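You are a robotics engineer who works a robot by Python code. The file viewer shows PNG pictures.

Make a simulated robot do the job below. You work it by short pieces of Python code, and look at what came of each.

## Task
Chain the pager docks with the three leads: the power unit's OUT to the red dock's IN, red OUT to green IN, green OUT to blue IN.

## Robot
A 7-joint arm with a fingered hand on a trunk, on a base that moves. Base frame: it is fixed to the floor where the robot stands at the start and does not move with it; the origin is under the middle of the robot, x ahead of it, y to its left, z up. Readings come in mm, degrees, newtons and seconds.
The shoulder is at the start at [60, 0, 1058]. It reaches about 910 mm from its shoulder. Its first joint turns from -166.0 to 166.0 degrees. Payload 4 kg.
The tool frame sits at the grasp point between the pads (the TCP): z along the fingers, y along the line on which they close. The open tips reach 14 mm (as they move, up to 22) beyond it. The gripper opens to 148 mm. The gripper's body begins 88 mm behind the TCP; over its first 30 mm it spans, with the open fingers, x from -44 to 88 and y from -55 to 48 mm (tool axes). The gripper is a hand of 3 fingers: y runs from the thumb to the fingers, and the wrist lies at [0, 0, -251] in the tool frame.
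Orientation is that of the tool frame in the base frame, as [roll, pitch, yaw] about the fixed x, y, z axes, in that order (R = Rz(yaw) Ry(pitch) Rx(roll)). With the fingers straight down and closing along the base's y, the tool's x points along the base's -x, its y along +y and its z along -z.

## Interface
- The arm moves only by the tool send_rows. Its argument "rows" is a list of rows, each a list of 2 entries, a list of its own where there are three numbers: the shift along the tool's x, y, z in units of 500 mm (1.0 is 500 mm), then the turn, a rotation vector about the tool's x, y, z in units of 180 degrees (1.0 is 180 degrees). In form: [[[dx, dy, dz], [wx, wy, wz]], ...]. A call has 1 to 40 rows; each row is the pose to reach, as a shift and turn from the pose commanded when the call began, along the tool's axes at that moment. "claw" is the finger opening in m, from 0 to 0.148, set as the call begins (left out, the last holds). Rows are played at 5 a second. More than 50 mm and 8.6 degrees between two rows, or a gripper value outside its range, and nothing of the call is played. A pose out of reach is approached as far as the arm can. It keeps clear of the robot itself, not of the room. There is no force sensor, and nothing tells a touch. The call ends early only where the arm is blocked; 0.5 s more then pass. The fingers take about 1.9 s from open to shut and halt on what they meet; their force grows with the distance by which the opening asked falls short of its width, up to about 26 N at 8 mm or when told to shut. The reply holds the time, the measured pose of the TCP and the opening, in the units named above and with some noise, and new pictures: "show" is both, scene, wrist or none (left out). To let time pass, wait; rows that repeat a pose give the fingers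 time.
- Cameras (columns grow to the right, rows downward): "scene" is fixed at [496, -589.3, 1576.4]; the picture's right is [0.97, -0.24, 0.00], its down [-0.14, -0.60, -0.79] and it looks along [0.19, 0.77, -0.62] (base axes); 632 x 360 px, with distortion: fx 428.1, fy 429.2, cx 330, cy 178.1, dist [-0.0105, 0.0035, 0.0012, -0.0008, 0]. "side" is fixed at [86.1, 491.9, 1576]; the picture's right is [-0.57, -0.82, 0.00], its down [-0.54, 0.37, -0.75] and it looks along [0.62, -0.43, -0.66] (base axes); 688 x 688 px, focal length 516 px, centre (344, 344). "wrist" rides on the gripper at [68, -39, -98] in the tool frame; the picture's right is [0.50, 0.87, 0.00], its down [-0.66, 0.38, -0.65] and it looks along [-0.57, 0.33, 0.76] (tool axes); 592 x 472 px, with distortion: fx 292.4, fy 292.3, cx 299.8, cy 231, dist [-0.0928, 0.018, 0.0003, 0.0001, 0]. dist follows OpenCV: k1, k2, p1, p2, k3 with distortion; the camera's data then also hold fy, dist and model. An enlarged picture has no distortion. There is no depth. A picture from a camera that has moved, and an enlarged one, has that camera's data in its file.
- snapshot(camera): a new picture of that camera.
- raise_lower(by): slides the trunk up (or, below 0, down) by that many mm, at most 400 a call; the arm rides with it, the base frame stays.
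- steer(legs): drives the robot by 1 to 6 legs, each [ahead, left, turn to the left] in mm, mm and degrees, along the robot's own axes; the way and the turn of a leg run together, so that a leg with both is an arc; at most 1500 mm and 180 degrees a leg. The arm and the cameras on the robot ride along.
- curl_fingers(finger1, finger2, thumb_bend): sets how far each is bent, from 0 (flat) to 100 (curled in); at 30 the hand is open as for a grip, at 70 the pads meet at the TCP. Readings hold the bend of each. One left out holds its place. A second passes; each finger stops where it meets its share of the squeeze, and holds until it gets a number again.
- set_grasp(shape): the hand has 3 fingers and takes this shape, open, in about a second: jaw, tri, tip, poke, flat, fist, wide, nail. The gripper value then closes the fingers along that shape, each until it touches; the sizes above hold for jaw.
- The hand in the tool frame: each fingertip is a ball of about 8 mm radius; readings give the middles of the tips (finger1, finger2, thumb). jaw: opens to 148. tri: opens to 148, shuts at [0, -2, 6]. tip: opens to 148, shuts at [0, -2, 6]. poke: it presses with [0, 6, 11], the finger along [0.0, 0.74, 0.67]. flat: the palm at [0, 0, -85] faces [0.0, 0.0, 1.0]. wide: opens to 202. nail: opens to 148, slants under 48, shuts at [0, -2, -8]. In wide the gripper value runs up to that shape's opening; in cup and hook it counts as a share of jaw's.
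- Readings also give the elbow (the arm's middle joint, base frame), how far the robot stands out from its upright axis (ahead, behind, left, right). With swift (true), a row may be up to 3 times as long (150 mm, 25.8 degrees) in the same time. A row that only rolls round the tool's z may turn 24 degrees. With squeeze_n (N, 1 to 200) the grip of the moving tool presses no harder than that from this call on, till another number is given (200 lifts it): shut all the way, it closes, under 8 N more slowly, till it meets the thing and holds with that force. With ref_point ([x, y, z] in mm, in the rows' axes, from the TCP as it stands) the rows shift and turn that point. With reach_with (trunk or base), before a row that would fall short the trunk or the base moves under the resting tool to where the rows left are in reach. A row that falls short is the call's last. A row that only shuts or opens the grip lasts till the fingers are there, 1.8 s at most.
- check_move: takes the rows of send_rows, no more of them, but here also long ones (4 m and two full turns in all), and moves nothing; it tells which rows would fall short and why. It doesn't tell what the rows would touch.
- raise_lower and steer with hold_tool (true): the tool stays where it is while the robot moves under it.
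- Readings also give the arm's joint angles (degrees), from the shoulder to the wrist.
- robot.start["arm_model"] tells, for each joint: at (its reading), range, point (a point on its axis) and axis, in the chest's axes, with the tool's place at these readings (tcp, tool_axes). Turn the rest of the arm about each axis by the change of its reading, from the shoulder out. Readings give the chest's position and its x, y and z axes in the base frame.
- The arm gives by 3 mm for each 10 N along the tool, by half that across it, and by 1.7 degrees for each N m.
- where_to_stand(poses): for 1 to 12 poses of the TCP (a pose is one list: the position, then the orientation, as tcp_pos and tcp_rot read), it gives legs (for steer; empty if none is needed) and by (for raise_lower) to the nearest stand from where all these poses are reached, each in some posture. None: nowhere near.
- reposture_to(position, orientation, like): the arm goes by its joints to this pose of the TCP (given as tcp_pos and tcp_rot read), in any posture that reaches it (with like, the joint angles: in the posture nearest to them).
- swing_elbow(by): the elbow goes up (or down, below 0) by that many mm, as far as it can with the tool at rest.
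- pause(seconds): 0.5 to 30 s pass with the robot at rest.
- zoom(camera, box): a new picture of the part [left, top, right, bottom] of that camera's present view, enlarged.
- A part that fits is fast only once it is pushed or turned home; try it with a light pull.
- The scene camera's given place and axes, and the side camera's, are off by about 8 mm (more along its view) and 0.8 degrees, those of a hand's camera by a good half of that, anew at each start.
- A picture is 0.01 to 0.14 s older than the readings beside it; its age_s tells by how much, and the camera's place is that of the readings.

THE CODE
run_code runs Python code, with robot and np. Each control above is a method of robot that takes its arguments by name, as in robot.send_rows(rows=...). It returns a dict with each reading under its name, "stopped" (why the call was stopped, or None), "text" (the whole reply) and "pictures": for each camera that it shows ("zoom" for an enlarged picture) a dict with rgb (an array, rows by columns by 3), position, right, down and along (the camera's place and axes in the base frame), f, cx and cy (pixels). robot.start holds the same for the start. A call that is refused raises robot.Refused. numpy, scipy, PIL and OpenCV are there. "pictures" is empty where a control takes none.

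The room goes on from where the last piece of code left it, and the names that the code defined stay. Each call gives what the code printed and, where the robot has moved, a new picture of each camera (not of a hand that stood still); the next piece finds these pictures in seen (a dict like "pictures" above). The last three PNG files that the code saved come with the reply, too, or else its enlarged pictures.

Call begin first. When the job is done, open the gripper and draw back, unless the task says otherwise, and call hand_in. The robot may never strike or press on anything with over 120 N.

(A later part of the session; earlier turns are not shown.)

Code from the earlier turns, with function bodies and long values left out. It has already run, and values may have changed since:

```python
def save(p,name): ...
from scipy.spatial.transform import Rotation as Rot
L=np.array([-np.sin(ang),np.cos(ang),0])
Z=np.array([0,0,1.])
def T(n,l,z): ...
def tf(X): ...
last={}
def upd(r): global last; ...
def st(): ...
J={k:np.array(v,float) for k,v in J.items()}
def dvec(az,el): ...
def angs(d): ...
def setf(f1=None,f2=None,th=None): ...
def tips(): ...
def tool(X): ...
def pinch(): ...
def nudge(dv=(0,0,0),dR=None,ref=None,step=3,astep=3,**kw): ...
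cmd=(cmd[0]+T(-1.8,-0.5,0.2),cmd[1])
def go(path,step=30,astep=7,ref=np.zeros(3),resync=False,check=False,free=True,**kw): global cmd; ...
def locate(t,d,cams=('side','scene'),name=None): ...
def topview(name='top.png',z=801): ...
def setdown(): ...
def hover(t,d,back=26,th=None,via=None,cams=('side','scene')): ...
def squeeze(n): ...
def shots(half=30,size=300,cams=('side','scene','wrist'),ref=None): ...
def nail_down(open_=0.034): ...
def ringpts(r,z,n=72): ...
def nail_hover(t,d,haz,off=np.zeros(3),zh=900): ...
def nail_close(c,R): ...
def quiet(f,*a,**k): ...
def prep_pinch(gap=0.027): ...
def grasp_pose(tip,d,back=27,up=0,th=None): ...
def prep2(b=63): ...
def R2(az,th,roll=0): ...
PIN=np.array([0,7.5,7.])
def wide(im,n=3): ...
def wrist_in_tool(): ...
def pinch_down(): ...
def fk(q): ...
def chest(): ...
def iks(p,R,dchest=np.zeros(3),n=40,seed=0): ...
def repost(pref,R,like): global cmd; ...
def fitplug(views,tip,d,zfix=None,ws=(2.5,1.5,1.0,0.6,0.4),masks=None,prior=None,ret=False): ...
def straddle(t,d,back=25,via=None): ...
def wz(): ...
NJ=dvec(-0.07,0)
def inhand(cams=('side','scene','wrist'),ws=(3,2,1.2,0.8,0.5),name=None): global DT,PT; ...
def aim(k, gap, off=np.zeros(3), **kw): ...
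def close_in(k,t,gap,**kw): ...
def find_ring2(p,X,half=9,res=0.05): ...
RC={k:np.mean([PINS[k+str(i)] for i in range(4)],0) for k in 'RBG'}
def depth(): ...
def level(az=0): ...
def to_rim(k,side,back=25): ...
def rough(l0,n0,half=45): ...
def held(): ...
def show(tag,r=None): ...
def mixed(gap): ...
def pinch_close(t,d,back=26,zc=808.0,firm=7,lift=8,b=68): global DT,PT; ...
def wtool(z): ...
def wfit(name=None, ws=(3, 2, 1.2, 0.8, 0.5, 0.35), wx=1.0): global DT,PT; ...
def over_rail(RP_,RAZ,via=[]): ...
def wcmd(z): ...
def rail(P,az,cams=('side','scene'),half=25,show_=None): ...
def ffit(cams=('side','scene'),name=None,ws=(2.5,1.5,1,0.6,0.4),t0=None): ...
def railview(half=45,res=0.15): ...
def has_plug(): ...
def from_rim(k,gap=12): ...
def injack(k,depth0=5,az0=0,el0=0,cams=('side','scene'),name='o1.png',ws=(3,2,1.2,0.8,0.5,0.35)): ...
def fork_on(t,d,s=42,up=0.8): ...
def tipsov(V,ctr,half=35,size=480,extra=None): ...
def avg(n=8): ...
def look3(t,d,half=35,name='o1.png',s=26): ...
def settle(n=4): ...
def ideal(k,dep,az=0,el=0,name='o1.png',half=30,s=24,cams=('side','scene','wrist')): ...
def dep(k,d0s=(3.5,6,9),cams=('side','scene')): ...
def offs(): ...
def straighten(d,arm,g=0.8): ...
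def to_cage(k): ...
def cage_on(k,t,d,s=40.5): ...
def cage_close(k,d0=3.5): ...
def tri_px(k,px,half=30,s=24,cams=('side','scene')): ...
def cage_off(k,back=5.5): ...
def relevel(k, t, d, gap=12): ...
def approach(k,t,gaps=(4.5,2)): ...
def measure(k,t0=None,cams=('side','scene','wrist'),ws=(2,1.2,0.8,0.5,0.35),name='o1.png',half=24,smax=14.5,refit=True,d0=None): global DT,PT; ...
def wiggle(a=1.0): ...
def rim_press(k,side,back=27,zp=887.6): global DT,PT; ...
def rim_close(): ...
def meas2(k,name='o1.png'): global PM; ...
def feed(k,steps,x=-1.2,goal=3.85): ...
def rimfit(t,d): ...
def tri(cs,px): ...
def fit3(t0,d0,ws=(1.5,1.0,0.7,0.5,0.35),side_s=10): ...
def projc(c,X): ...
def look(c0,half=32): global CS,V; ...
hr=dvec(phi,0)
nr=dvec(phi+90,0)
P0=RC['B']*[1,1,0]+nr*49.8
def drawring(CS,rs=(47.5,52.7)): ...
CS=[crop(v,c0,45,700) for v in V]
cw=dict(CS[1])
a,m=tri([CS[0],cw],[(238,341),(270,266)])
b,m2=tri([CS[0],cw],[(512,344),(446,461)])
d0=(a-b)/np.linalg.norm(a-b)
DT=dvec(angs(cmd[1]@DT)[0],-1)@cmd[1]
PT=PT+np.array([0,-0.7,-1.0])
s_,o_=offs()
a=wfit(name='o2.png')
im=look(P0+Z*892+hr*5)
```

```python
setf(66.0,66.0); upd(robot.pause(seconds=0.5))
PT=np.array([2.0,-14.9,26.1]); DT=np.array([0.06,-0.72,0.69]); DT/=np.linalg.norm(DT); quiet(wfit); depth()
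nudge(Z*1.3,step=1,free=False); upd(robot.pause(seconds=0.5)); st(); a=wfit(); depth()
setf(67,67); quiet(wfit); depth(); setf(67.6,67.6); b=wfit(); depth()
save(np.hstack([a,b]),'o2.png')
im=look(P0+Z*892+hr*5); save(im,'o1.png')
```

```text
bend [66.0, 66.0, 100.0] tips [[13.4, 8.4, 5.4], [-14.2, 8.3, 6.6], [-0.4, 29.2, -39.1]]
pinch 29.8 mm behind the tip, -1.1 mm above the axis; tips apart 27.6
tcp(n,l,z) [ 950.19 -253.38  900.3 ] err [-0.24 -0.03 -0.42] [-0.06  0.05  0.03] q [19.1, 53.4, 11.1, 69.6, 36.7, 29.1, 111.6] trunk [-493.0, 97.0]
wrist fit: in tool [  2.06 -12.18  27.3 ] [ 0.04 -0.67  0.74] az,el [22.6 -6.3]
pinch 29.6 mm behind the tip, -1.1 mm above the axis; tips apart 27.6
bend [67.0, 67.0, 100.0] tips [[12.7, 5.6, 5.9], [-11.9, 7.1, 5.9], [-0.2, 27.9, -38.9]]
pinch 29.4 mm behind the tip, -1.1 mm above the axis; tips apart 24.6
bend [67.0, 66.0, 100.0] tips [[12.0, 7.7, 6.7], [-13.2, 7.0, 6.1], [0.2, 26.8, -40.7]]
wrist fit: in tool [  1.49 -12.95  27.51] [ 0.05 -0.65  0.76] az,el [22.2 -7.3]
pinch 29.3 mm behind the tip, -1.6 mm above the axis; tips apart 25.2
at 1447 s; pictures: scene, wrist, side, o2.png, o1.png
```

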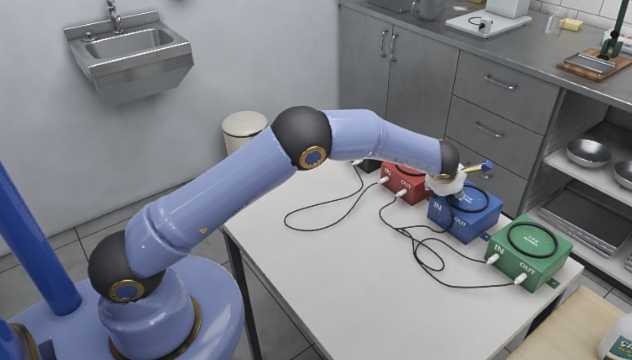

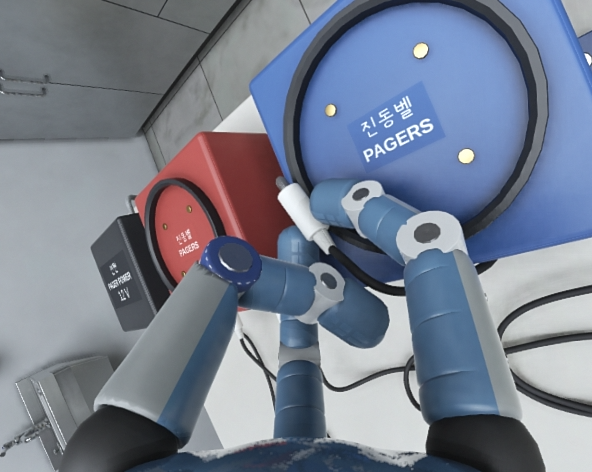

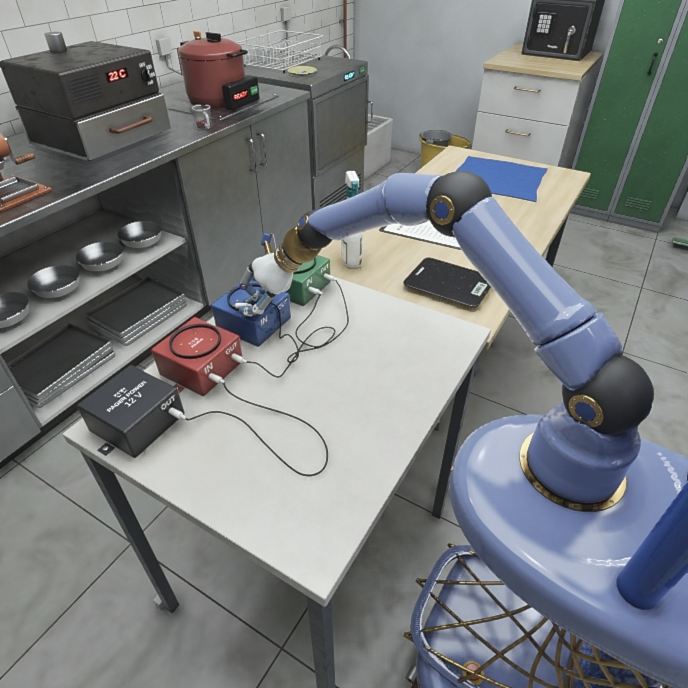

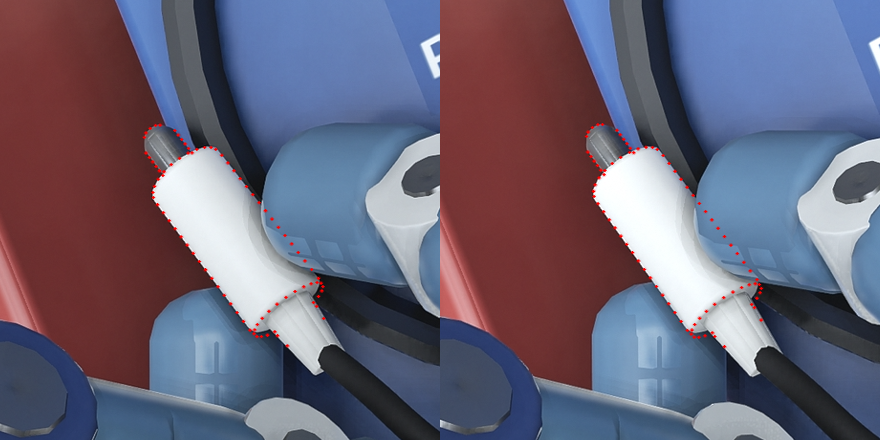

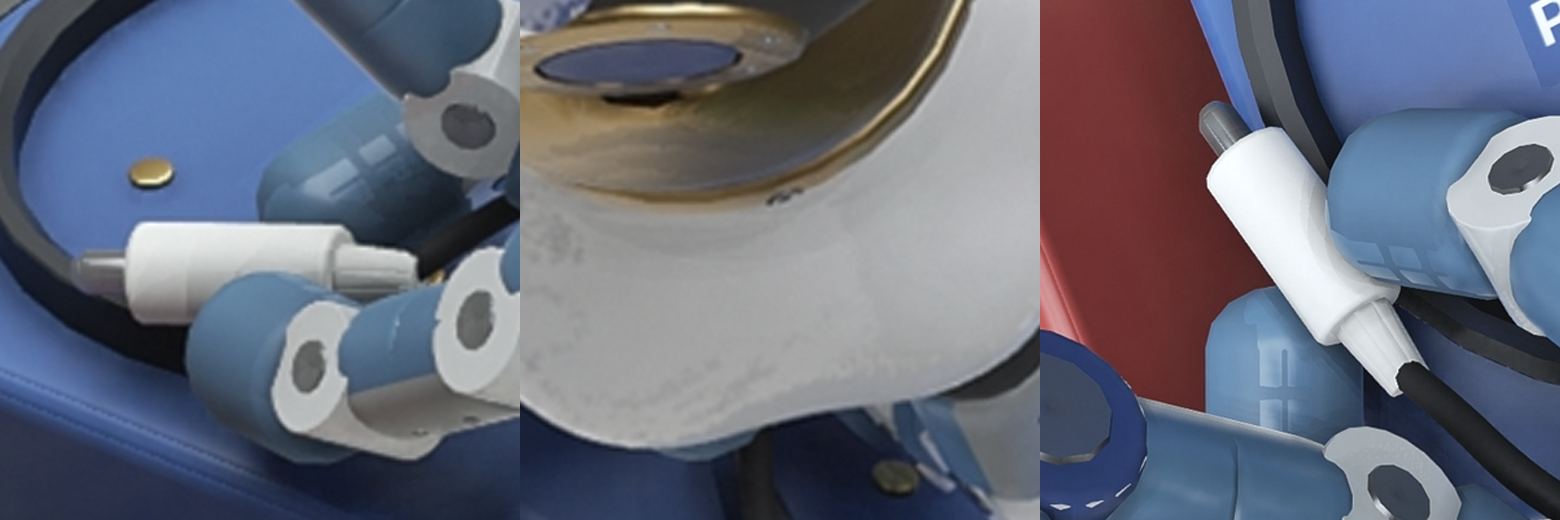

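```python
setf(66.0,66.0); setf(65.3,65.3); upd(robot.pause(seconds=0.5))
PT=np.array([2.0,-13.2,27.5]); DT=np.array([0.06,-0.72,0.69]); DT/=np.linalg.norm(DT); a=wfit(); depth()
s_,o_=offs(); az_=angs(cmd[1]@DT)[0]
b=a*0
if 0<o_<3 and 14<az_<34:
    setf(66.4,66.4); setf(67,67); quiet(wfit); depth(); setf(67.6,67.6); b=wfit(); depth()
save(np.hstack([a,b]),'o2.png')
im=look(P0+Z*892+hr*5); save(im,'o1.png')
```

```text
bend [66.0, 66.0, 100.0] tips [[14.5, 7.0, 5.6], [-13.6, 7.7, 5.9], [0.0, 27.9, -41.4]]
bend [65.0, 65.0, 100.0] tips [[15.7, 8.6, 6.4], [-14.9, 9.5, 5.7], [0.0, 27.6, -39.3]]
wrist fit: in tool [  2.25 -11.73  26.3 ] [ 0.06 -0.72  0.69] az,el [21.8 -2.1]
pinch 29.1 mm behind the tip, 0.2 mm above the axis; tips apart 30.6
bend [66.0, 66.0, 100.0] tips [[14.1, 8.6, 5.9], [-14.4, 8.4, 6.1], [-0.2, 29.9, -38.8]]
bend [67.0, 67.0, 100.0] tips [[12.3, 7.3, 6.0], [-11.8, 6.9, 6.0], [-0.3, 28.5, -38.6]]
pinch 29.1 mm behind the tip, 1.9 mm above the axis; tips apart 24.1
bend [66.0, 67.0, 100.0] tips [[12.7, 7.6, 5.7], [-11.8, 6.9, 6.0], [-0.1, 27.7, -41.3]]
wrist fit: in tool [  2.15 -12.09  26.99] [ 0.05 -0.72  0.69] az,el [22.2 -1.6]
pinch 28.6 mm behind the tip, 2.0 mm above the axis; tips apart 24.5
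at 1453 s; pictures: scene, wrist, side, o2.png, o1.png
```

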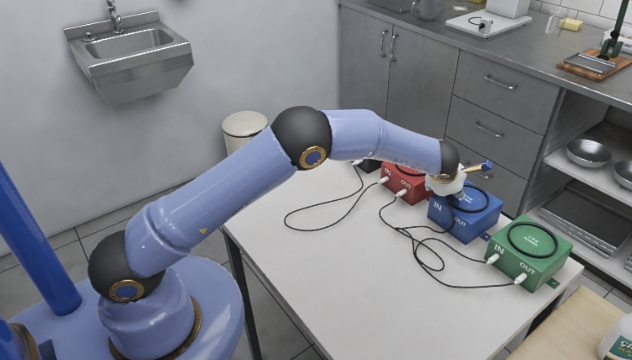

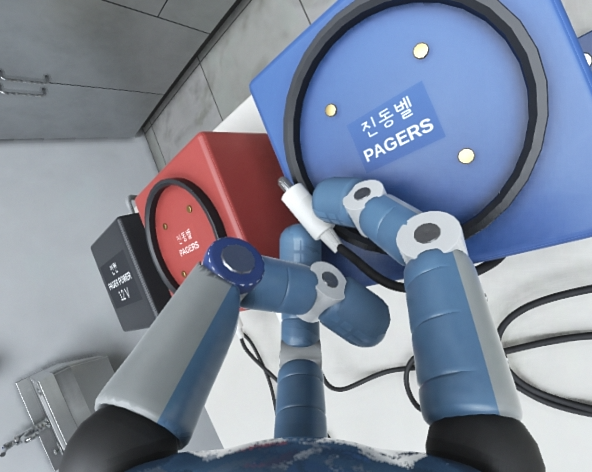

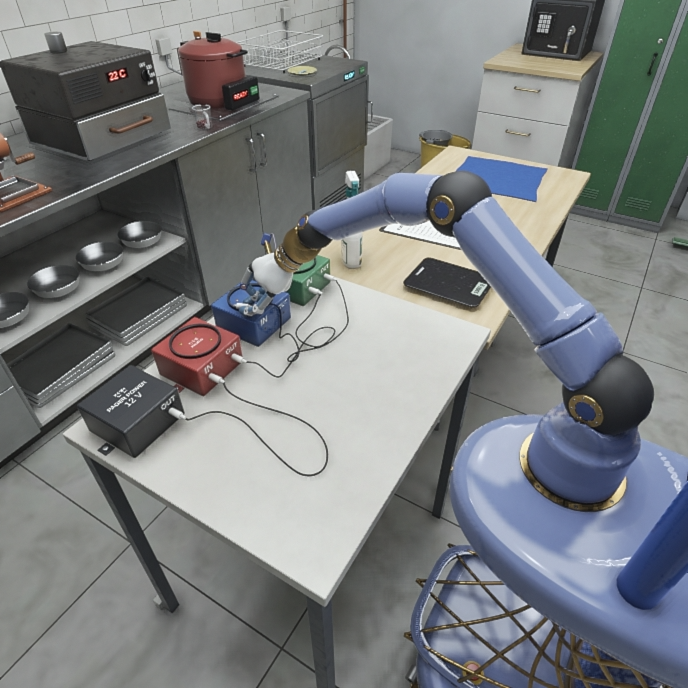

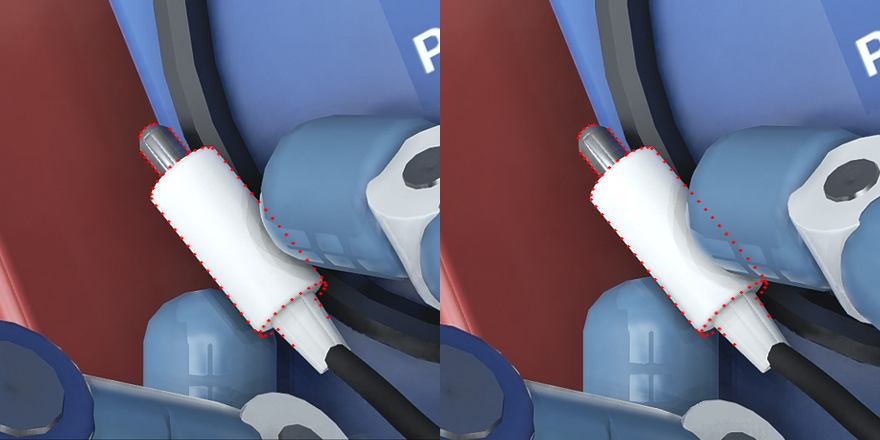

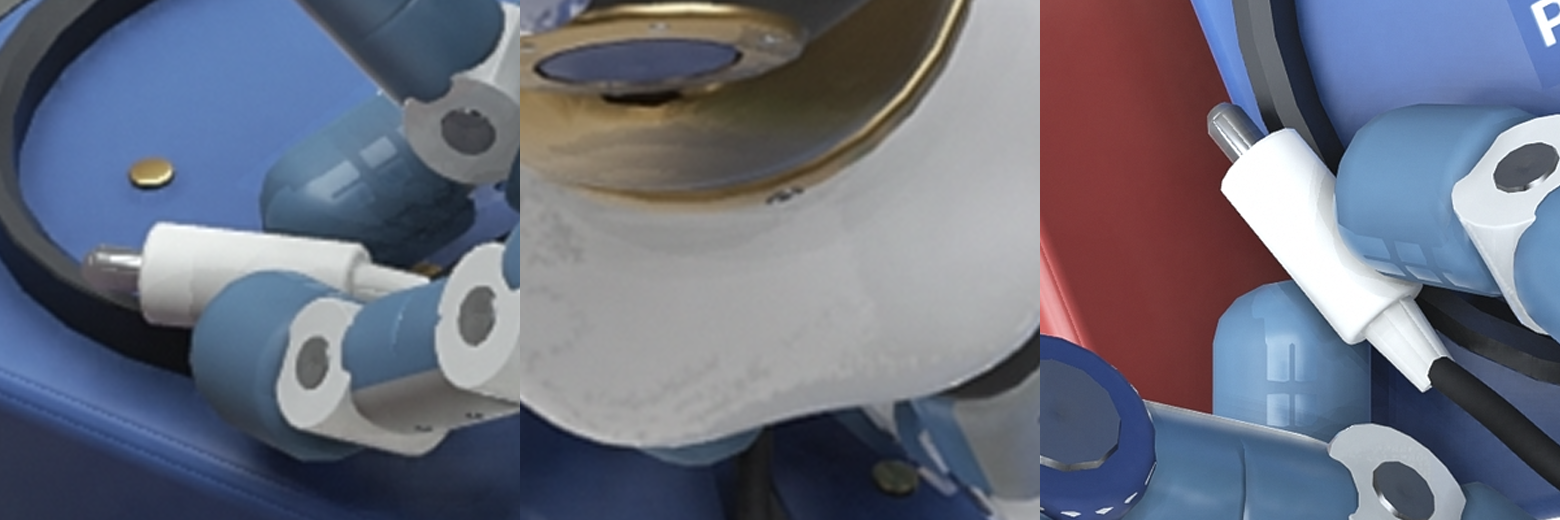

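```python
setf(66.2,66.2); setf(65.3,65.3)
nudge(-Z*1.5+hr*1.5,step=1,free=False); upd(robot.pause(seconds=0.5)); st()
PT=PT+np.array([0,0.1,-2.1]); a=wfit(); depth()
s_,o_=offs(); az_=angs(cmd[1]@DT)[0]
b=a*0
if -2.2<o_<1 and 14<az_<34:
    setf(66.4,66.4); setf(67,67); quiet(wfit); depth(); setf(67.6,67.6); b=wfit(); depth()
save(np.hstack([a,b]),'o2.png')
im=look(P0+Z*892+hr*5); save(im,'o1.png')
```

```text
bend [66.0, 66.0, 100.0] tips [[13.8, 8.2, 6.1], [-14.1, 8.4, 5.6], [-0.1, 27.7, -41.3]]
bend [65.0, 65.0, 100.0] tips [[15.0, 8.8, 5.9], [-15.2, 9.8, 5.4], [-0.3, 27.6, -39.4]]
tcp(n,l,z) [ 952.62 -252.6   900.  ] err [0.86 0.05 0.78] [-0.06  0.05  0.03] q [18.9, 53.7, 11.1, 69.4, 36.7, 29.0, 111.6] trunk [-493.0, 97.0]
wrist fit: in tool [  2.43 -12.14  24.31] [ 0.04 -0.72  0.69] az,el [22.4 -2.2]
pinch 28.5 mm behind the tip, -1.5 mm above the axis; tips apart 30.2
bend [66.0, 65.0, 100.0] tips [[13.9, 7.6, 6.3], [-14.0, 7.8, 6.1], [-0.4, 28.0, -38.1]]
bend [67.0, 67.0, 100.0] tips [[11.1, 5.6, 6.1], [-11.9, 6.2, 6.2], [-0.5, 28.6, -38.9]]
pinch 26.9 mm behind the tip, -0.6 mm above the axis; tips apart 23.0
bend [67.0, 66.0, 100.0] tips [[11.7, 6.6, 6.4], [-12.4, 6.8, 5.9], [0.1, 26.8, -40.6]]
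wrist fit: in tool [  1.46 -12.27  24.72] [ 0.04 -0.69  0.72] az,el [22.9 -4.4]
pinch 26.6 mm behind the tip, -0.9 mm above the axis; tips apart 24.1
at 1460 s; pictures: scene, wrist, side, o2.png, o1.png
```

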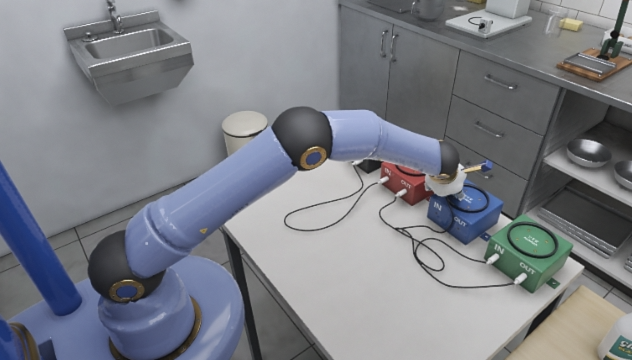

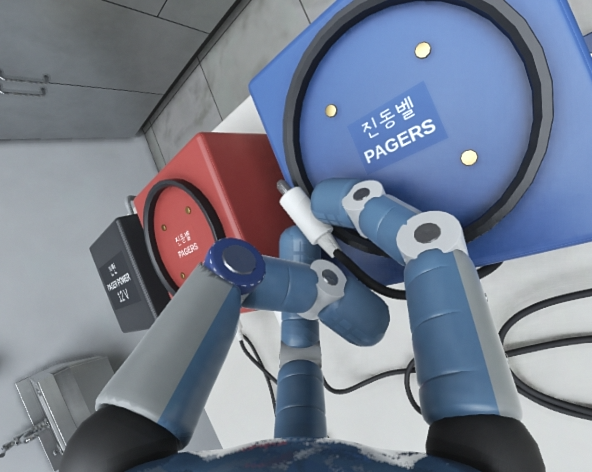

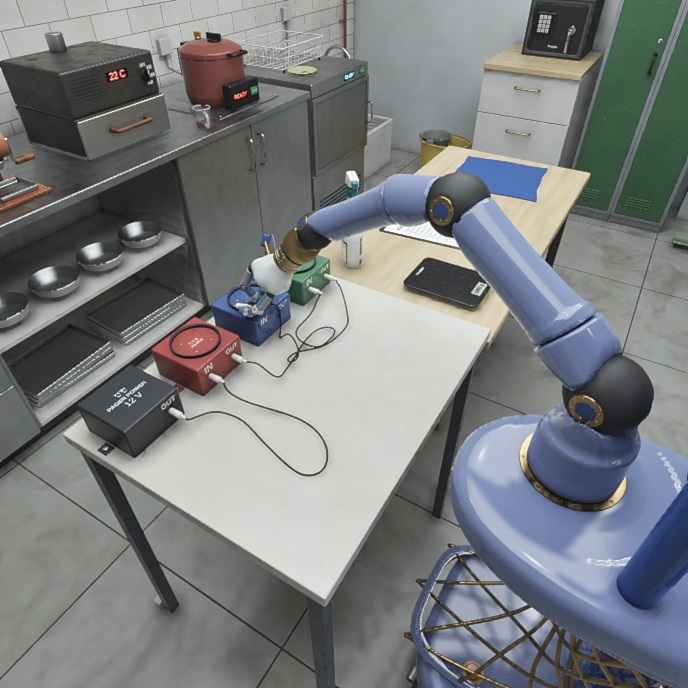

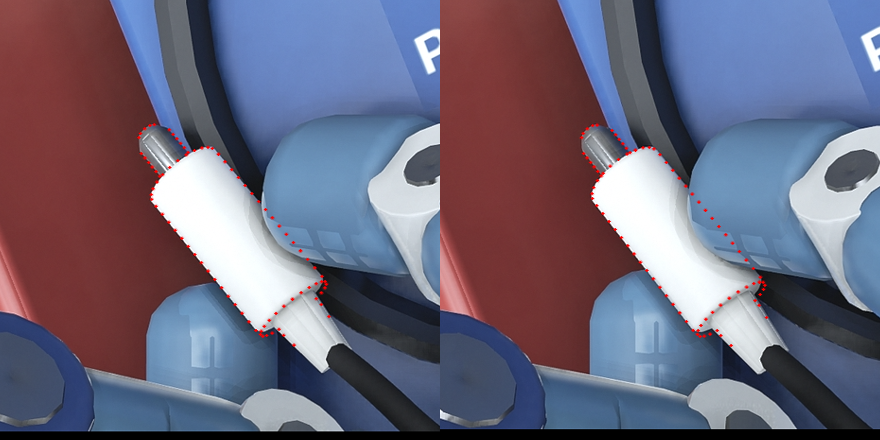

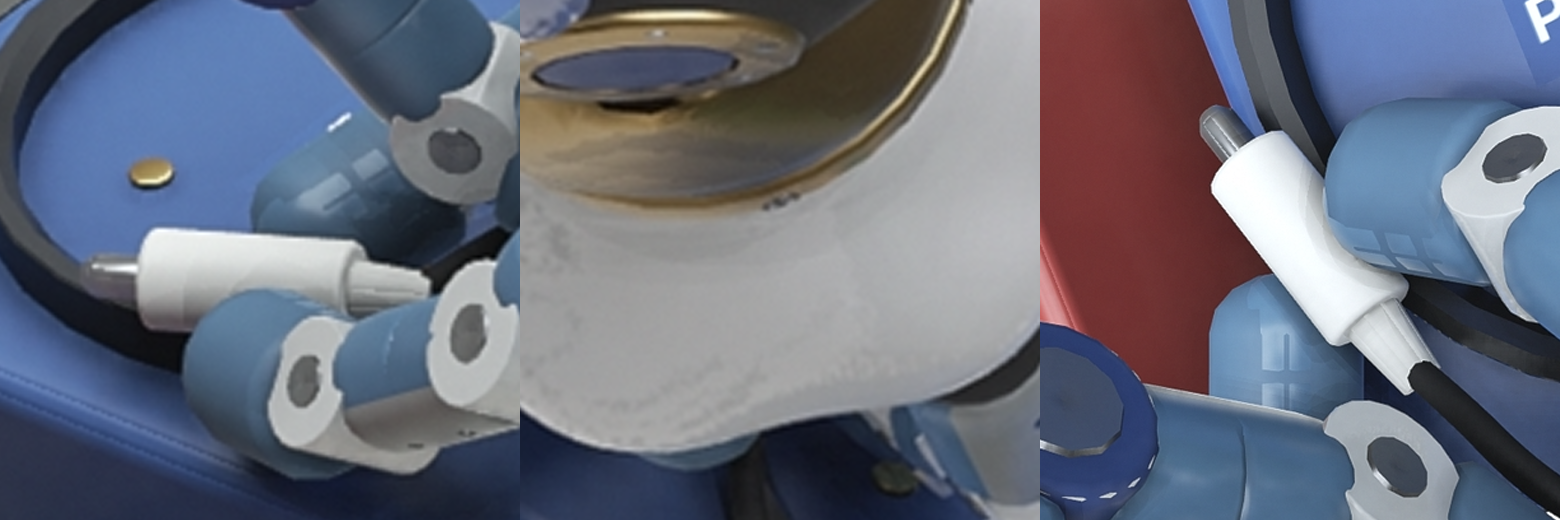

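```python
squeeze(30); setf(67.9,67.9); quiet(wfit); depth(); setf(68.3,68.3); a=wfit(); depth()
nudge(Z*7,step=2.5,free=False); upd(robot.pause(seconds=0.5)); st(); print(last['bend'],last['fingertips']); b=wfit(); depth()
save(np.hstack([a,b]),'o2.png')
im=look(P0+Z*895+hr*5); save(im,'o1.png')
```

```text
bend [68.0, 65.0, 100.0] tips [[9.8, 5.3, 5.4], [-13.6, 8.6, 6.9], [0.4, 27.4, -38.1]]
pinch 27.0 mm behind the tip, -0.4 mm above the axis; tips apart 23.4
bend [66.0, 67.0, 100.0] tips [[13.1, 5.6, 8.6], [-10.9, 5.9, 6.8], [-0.2, 29.0, -37.8]]
wrist fit: in tool [  2.12 -14.25  26.99] [ 0.03 -0.72  0.7 ] az,el [23.5 -2.2]
pinch 27.8 mm behind the tip, -0.1 mm above the axis; tips apart 24.0
tcp(n,l,z) [ 951.19 -252.84  906.4 ] err [-0.56 -0.19  0.18] [-0.06  0.05  0.03] q [18.6, 53.0, 10.5, 69.1, 36.5, 29.8, 112.4] trunk [-493.0, 97.0]
[66.0, 67.0, 100.0] [[12.9, 6.5, 7.9], [-10.9, 5.9, 6.8], [-0.2, 27.7, -37.7]]
wrist fit: in tool [  2.26 -13.34  27.06] [ 0.02 -0.69  0.72] az,el [23.7 -4.3]
pinch 27.8 mm behind the tip, -0.5 mm above the axis; tips apart 23.8
at 1464 s; pictures: scene, wrist, side, o2.png, o1.png
```

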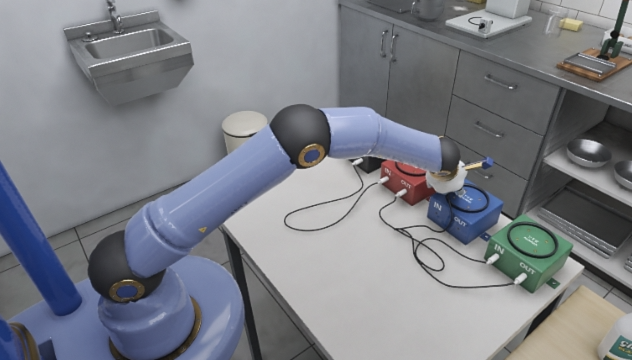

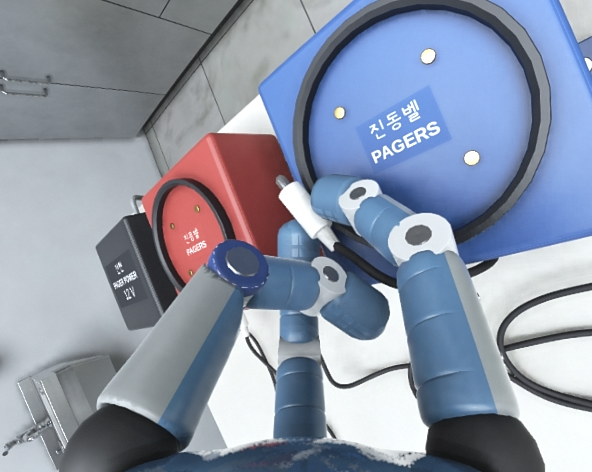

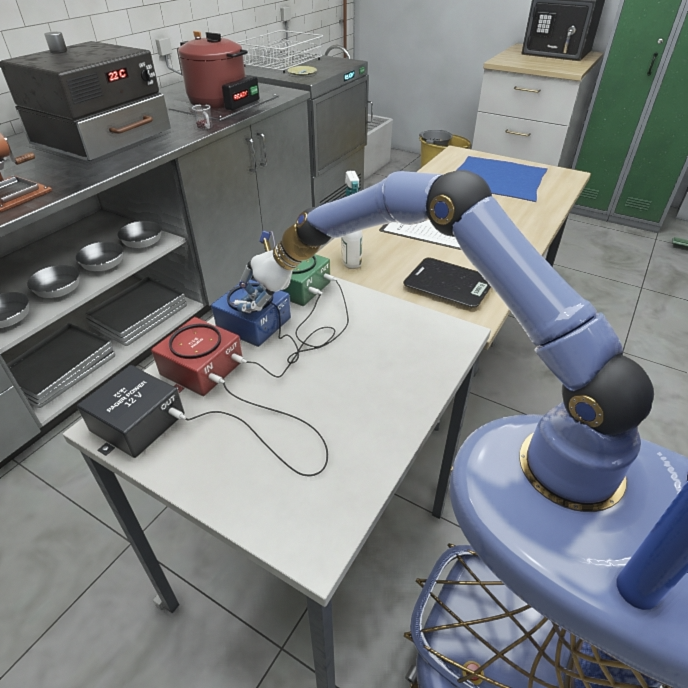

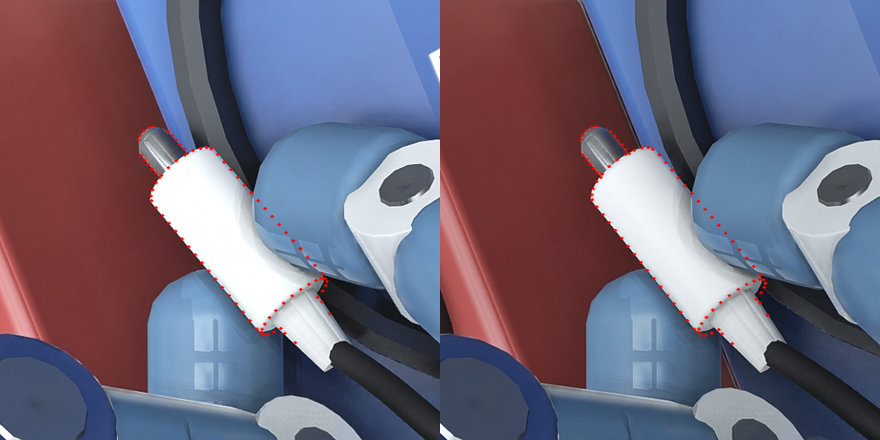

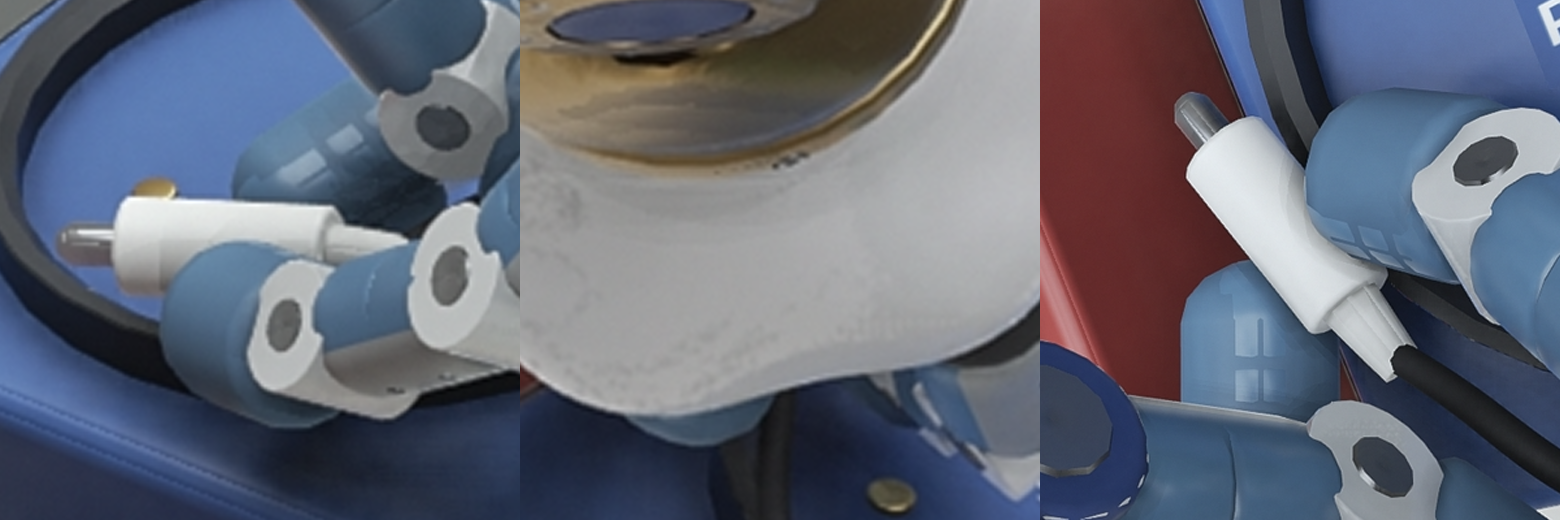

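```python
k='Bi'; MC=('side','wrist'); DC=('side',)
tt=tf(cmd[0]+cmd[1]@PT); R=level(-0.07); j=tf(J[k])
path=[(T(tt[0],tt[1],tt[2]+7),cmd[1]),(T(870,j[1]+5,tt[2]+7),R),(T(865,j[1],865),R),(T(882,j[1],j[2]+1),R),(J[k]-NJ*12,R)]
s=go(path,ref=PT,check=True); print(s)
if 'every row' in s:
    go(path,ref=PT,step=7,astep=2); upd(robot.pause(seconds=0.5)); st(); print(last['bend'],last['fingertips'])
    wfit(name='o3.png'); depth()
    t,d,V=measure(k,cams=('side','scene','wrist'),ws=(3,2,1.2,0.8,0.5,0.35)); PM=(t-cmd[0])@cmd[1]; print(PM,PT)
```

```text
every row is in reach
fingertips at the last pose, as now bent (base frame): [[903.0, 102.0, 836.0], [893.0, 124.0, 837.0], [854.0, 93.0, 852.0]]
tcp(n,l,z) [ 865.78 -260.79  846.2 ] err [0.8  0.65 0.33] [ 0.18 -0.07  0.17] q [37.6, 51.2, 38.1, 104.8, 37.0, -18.6, 114.1] trunk [-493.0, 97.0]
[66.0, 67.0, 100.0] [[12.9, 6.5, 7.9], [-10.9, 5.9, 6.8], [0.3, 28.4, -37.3]]
wrist fit: in tool [  1.72 -12.89  28.51] [ 0.04 -0.7   0.72] az,el [-0.8  0.4]
pinch 28.5 mm behind the tip, 1.0 mm above the axis; tips apart 23.8
wrist ring 4.4 [-0.96  0.9  -0.16]; 
tip - jack (n,l,z) [-13.22   0.69  -1.62] az,el [-1.   0.8] wrist alone az,el [-1.5  1.4] in tool [  1.53 -11.35  27.49] [  1.46 -12.9   29.11]
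by the commanded pose: pinch at 26.7, (l,z) off the axis [-0.54  1.62]
[  1.53 -11.35  27.49] [  1.46 -12.9   29.11]
at 1471 s; pictures: scene, wrist, side, o3.png, o1.png
```

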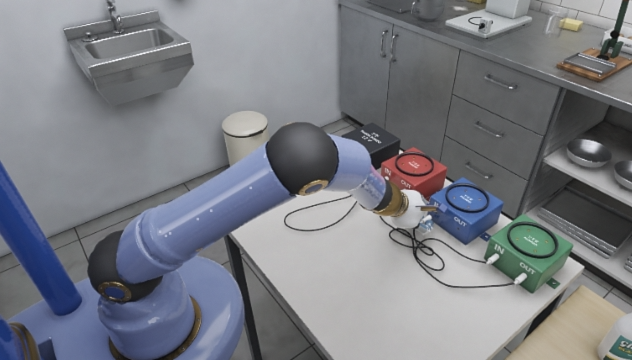

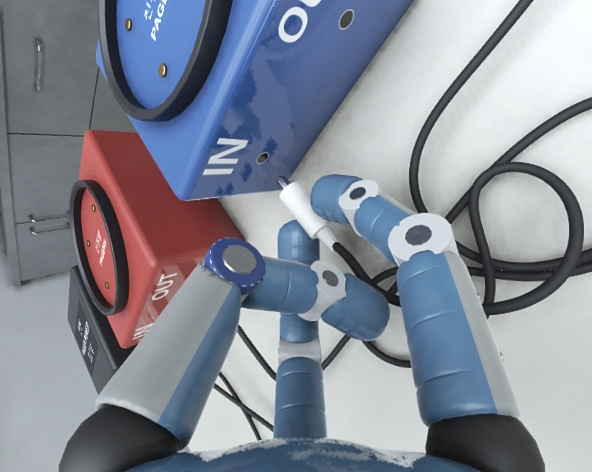

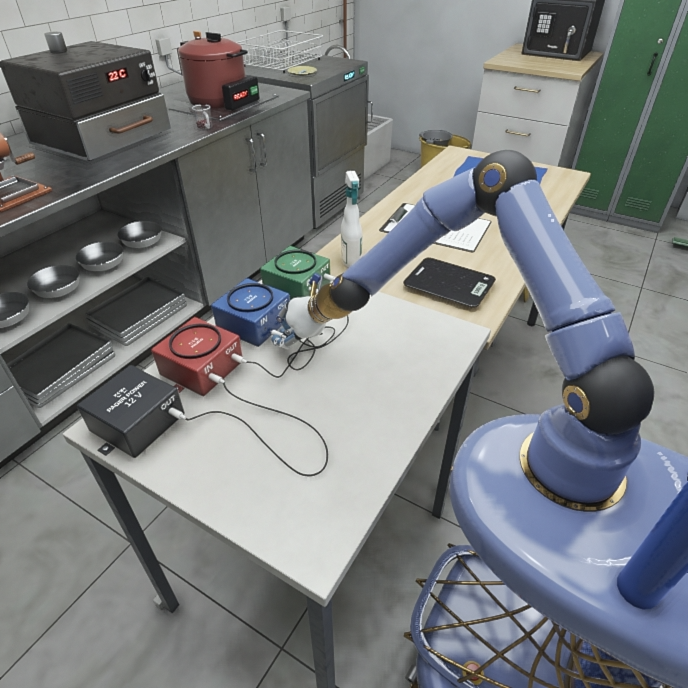

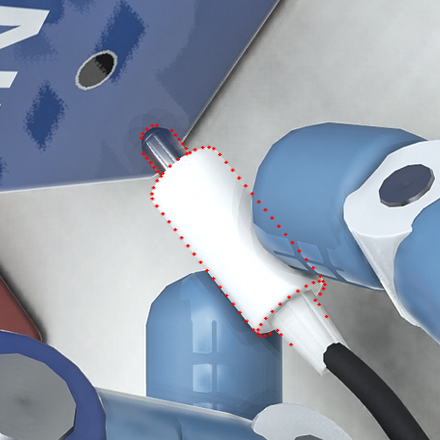

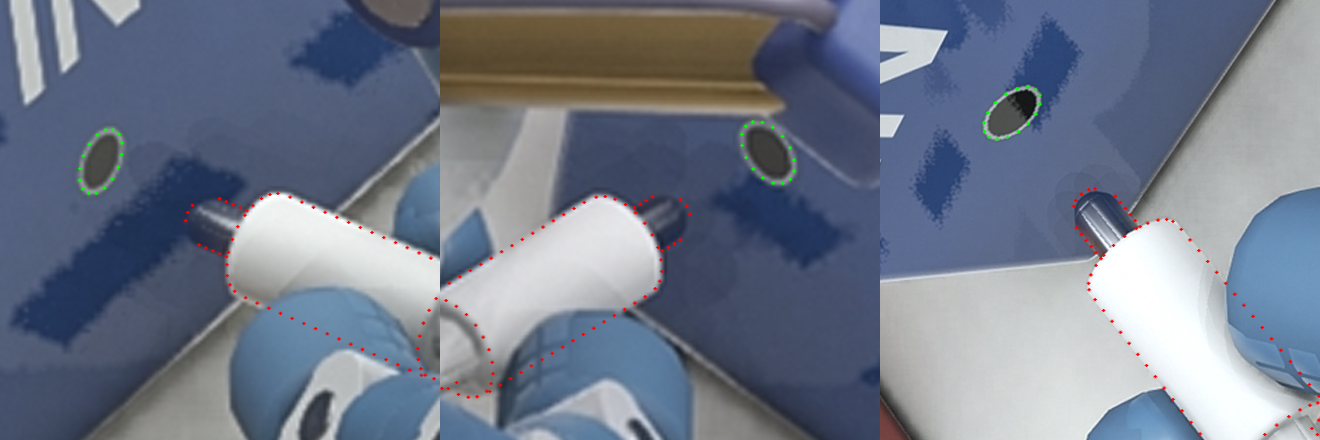

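```python
MC=('side','scene','wrist'); DC=('side','scene')
w=np.cross(d,NJ); dR=Rot.from_rotvec(w*0.85).as_matrix()
nudge(J[k]-NJ*8-t,dR=dR,ref=PM,step=3,astep=1,free=False); upd(robot.pause(seconds=0.5)); st()
t,d,e=meas2(k)
if e<3: t,d=approach(k,t,gaps=(3.5,))
```

```text
tcp(n,l,z) [ 870.87 -261.64  846.9 ] err [ 0.55  0.87 -0.91] [ 0.16  0.07 -0.05] q [35.8, 50.4, 35.8, 103.1, 39.3, -15.9, 112.8] trunk [-493.0, 97.0]
wrist ring 2.9 [-0.88  1.29  0.22]; 
tip - jack (n,l,z) [-8.13 -0.07 -0.06] az,el [ 0.1 -0.7] wrist alone az,el [-0.8  0.7] in tool [  1.61 -11.21  27.44] [  1.41 -12.98  29.03]
by the commanded pose: pinch at 26.6, (l,z) off the axis [-0.3   1.32]
off the prediction by 0.2
tcp(n,l,z) [ 875.22 -261.71  847.2 ] err [ 0.27  0.72 -0.67] [ 0.16  0.07 -0.05] q [34.9, 50.5, 34.9, 102.0, 40.0, -15.3, 112.4] trunk [-493.0, 97.0]
wrist ring 2.8 [-0.66  0.24 -0.27]; 
tip - jack (n,l,z) [-3.6   0.11  0.02] az,el [ 0.5 -1. ] wrist alone az,el [-0.6  0.8] in tool [  1.5  -11.16  27.35] [  1.31 -13.01  29.04]
by the commanded pose: pinch at 26.5, (l,z) off the axis [-0.25  1.14]
off the prediction by 0.1
pinch 28.9 mm behind the tip, 1.9 mm above the axis; tips apart 23.8
at 1474 s; pictures: scene, wrist, side, o1.png
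```

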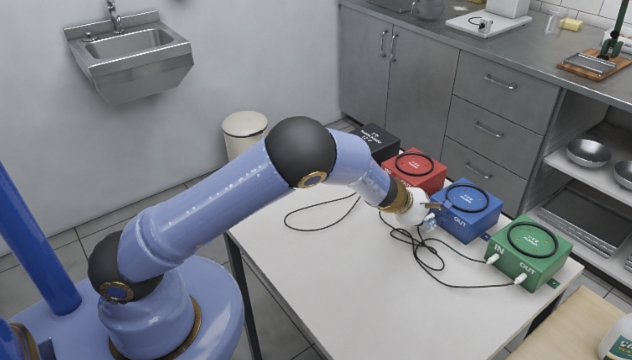

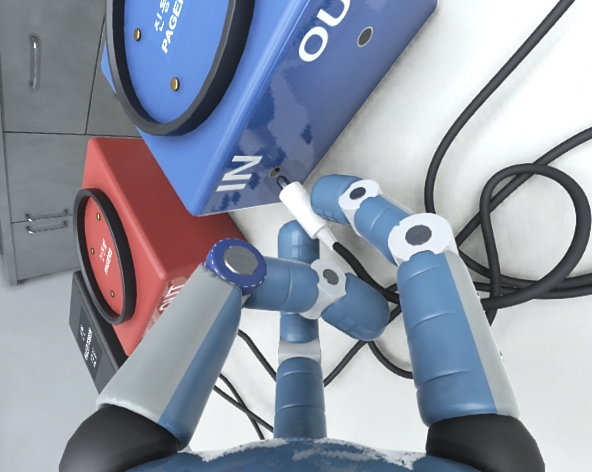

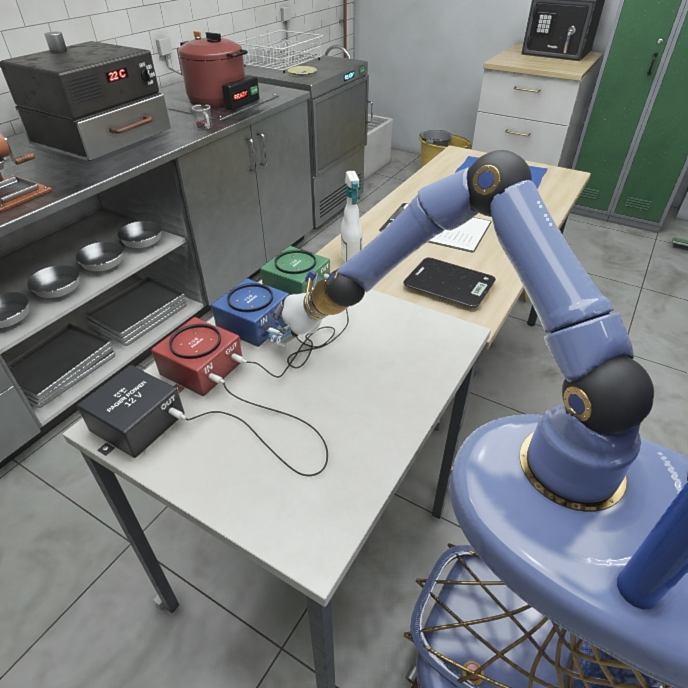

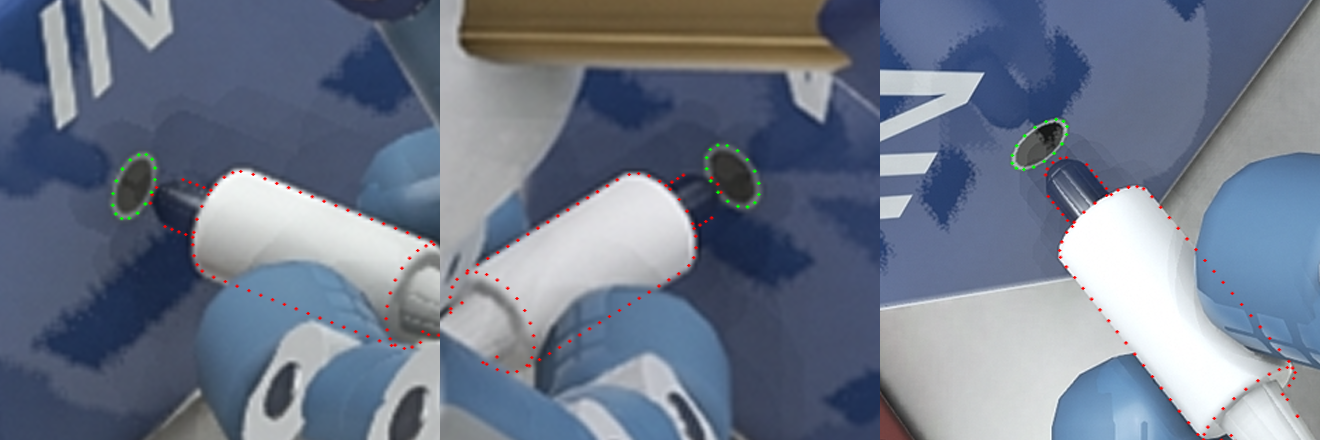

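```python
x=feed(k,[(5.4,-L*0.08),(2,np.zeros(3)),(2,np.zeros(3))],x=-3.6); print(x)
```

```text
tcp(n,l,z) [ 879.57 -263.98  848.  ] err [-0.77 -1.46  0.13] [ 0.16  0.07 -0.05] q [34.0, 50.7, 34.0, 100.8, 40.8, -14.4, 112.0] trunk [-493.0, 97.0]
[66.0, 67.0, 100.0] [[11.5, 7.4, 7.4], [-10.8, 6.0, 7.4]]
Bi depth fits [0.79, 0.79]
wrist fit: in tool [  0.71 -12.64  28.6 ] [ 0.02 -0.71  0.71] az,el [1.  0.4]
pinch 28.7 mm behind the tip, 1.3 mm above the axis; tips apart 22.3
tcp(n,l,z) [ 881.29 -263.32  847.5 ] err [-1.06 -0.79 -0.37] [ 0.06  0.06 -0.05] q [33.5, 50.8, 33.5, 100.2, 41.2, -14.0, 111.8] trunk [-493.0, 97.0]
[65.0, 67.0, 100.0] [[11.6, 8.0, 7.9], [-10.6, 7.0, 8.1]]
Bi depth fits [1.74, 1.74]
wrist fit: in tool [  0.88 -12.21  27.26] [-0.   -0.71  0.71] az,el [2.2 0.4]
pinch 27.6 mm behind the tip, -0.4 mm above the axis; tips apart 22.2
tcp(n,l,z) [ 883.04 -261.36  847.5 ] err [-1.31  1.17 -0.37] [ 0.06  0.06 -0.15] q [33.1, 50.7, 33.1, 99.9, 41.7, -13.8, 111.7] trunk [-493.0, 97.0]
[65.0, 67.0, 100.0] [[11.6, 8.0, 7.9], [-10.6, 7.0, 8.1]]
Bi depth fits [2.66, 2.65]
wrist fit: in tool [  0.98 -11.65  28.08] [ 0.04 -0.73  0.69] az,el [0.  2.2]
pinch 27.7 mm behind the tip, 1.5 mm above the axis; tips apart 22.2
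2.66
at 1478 s; pictures: scene, wrist, side, o1.png
```

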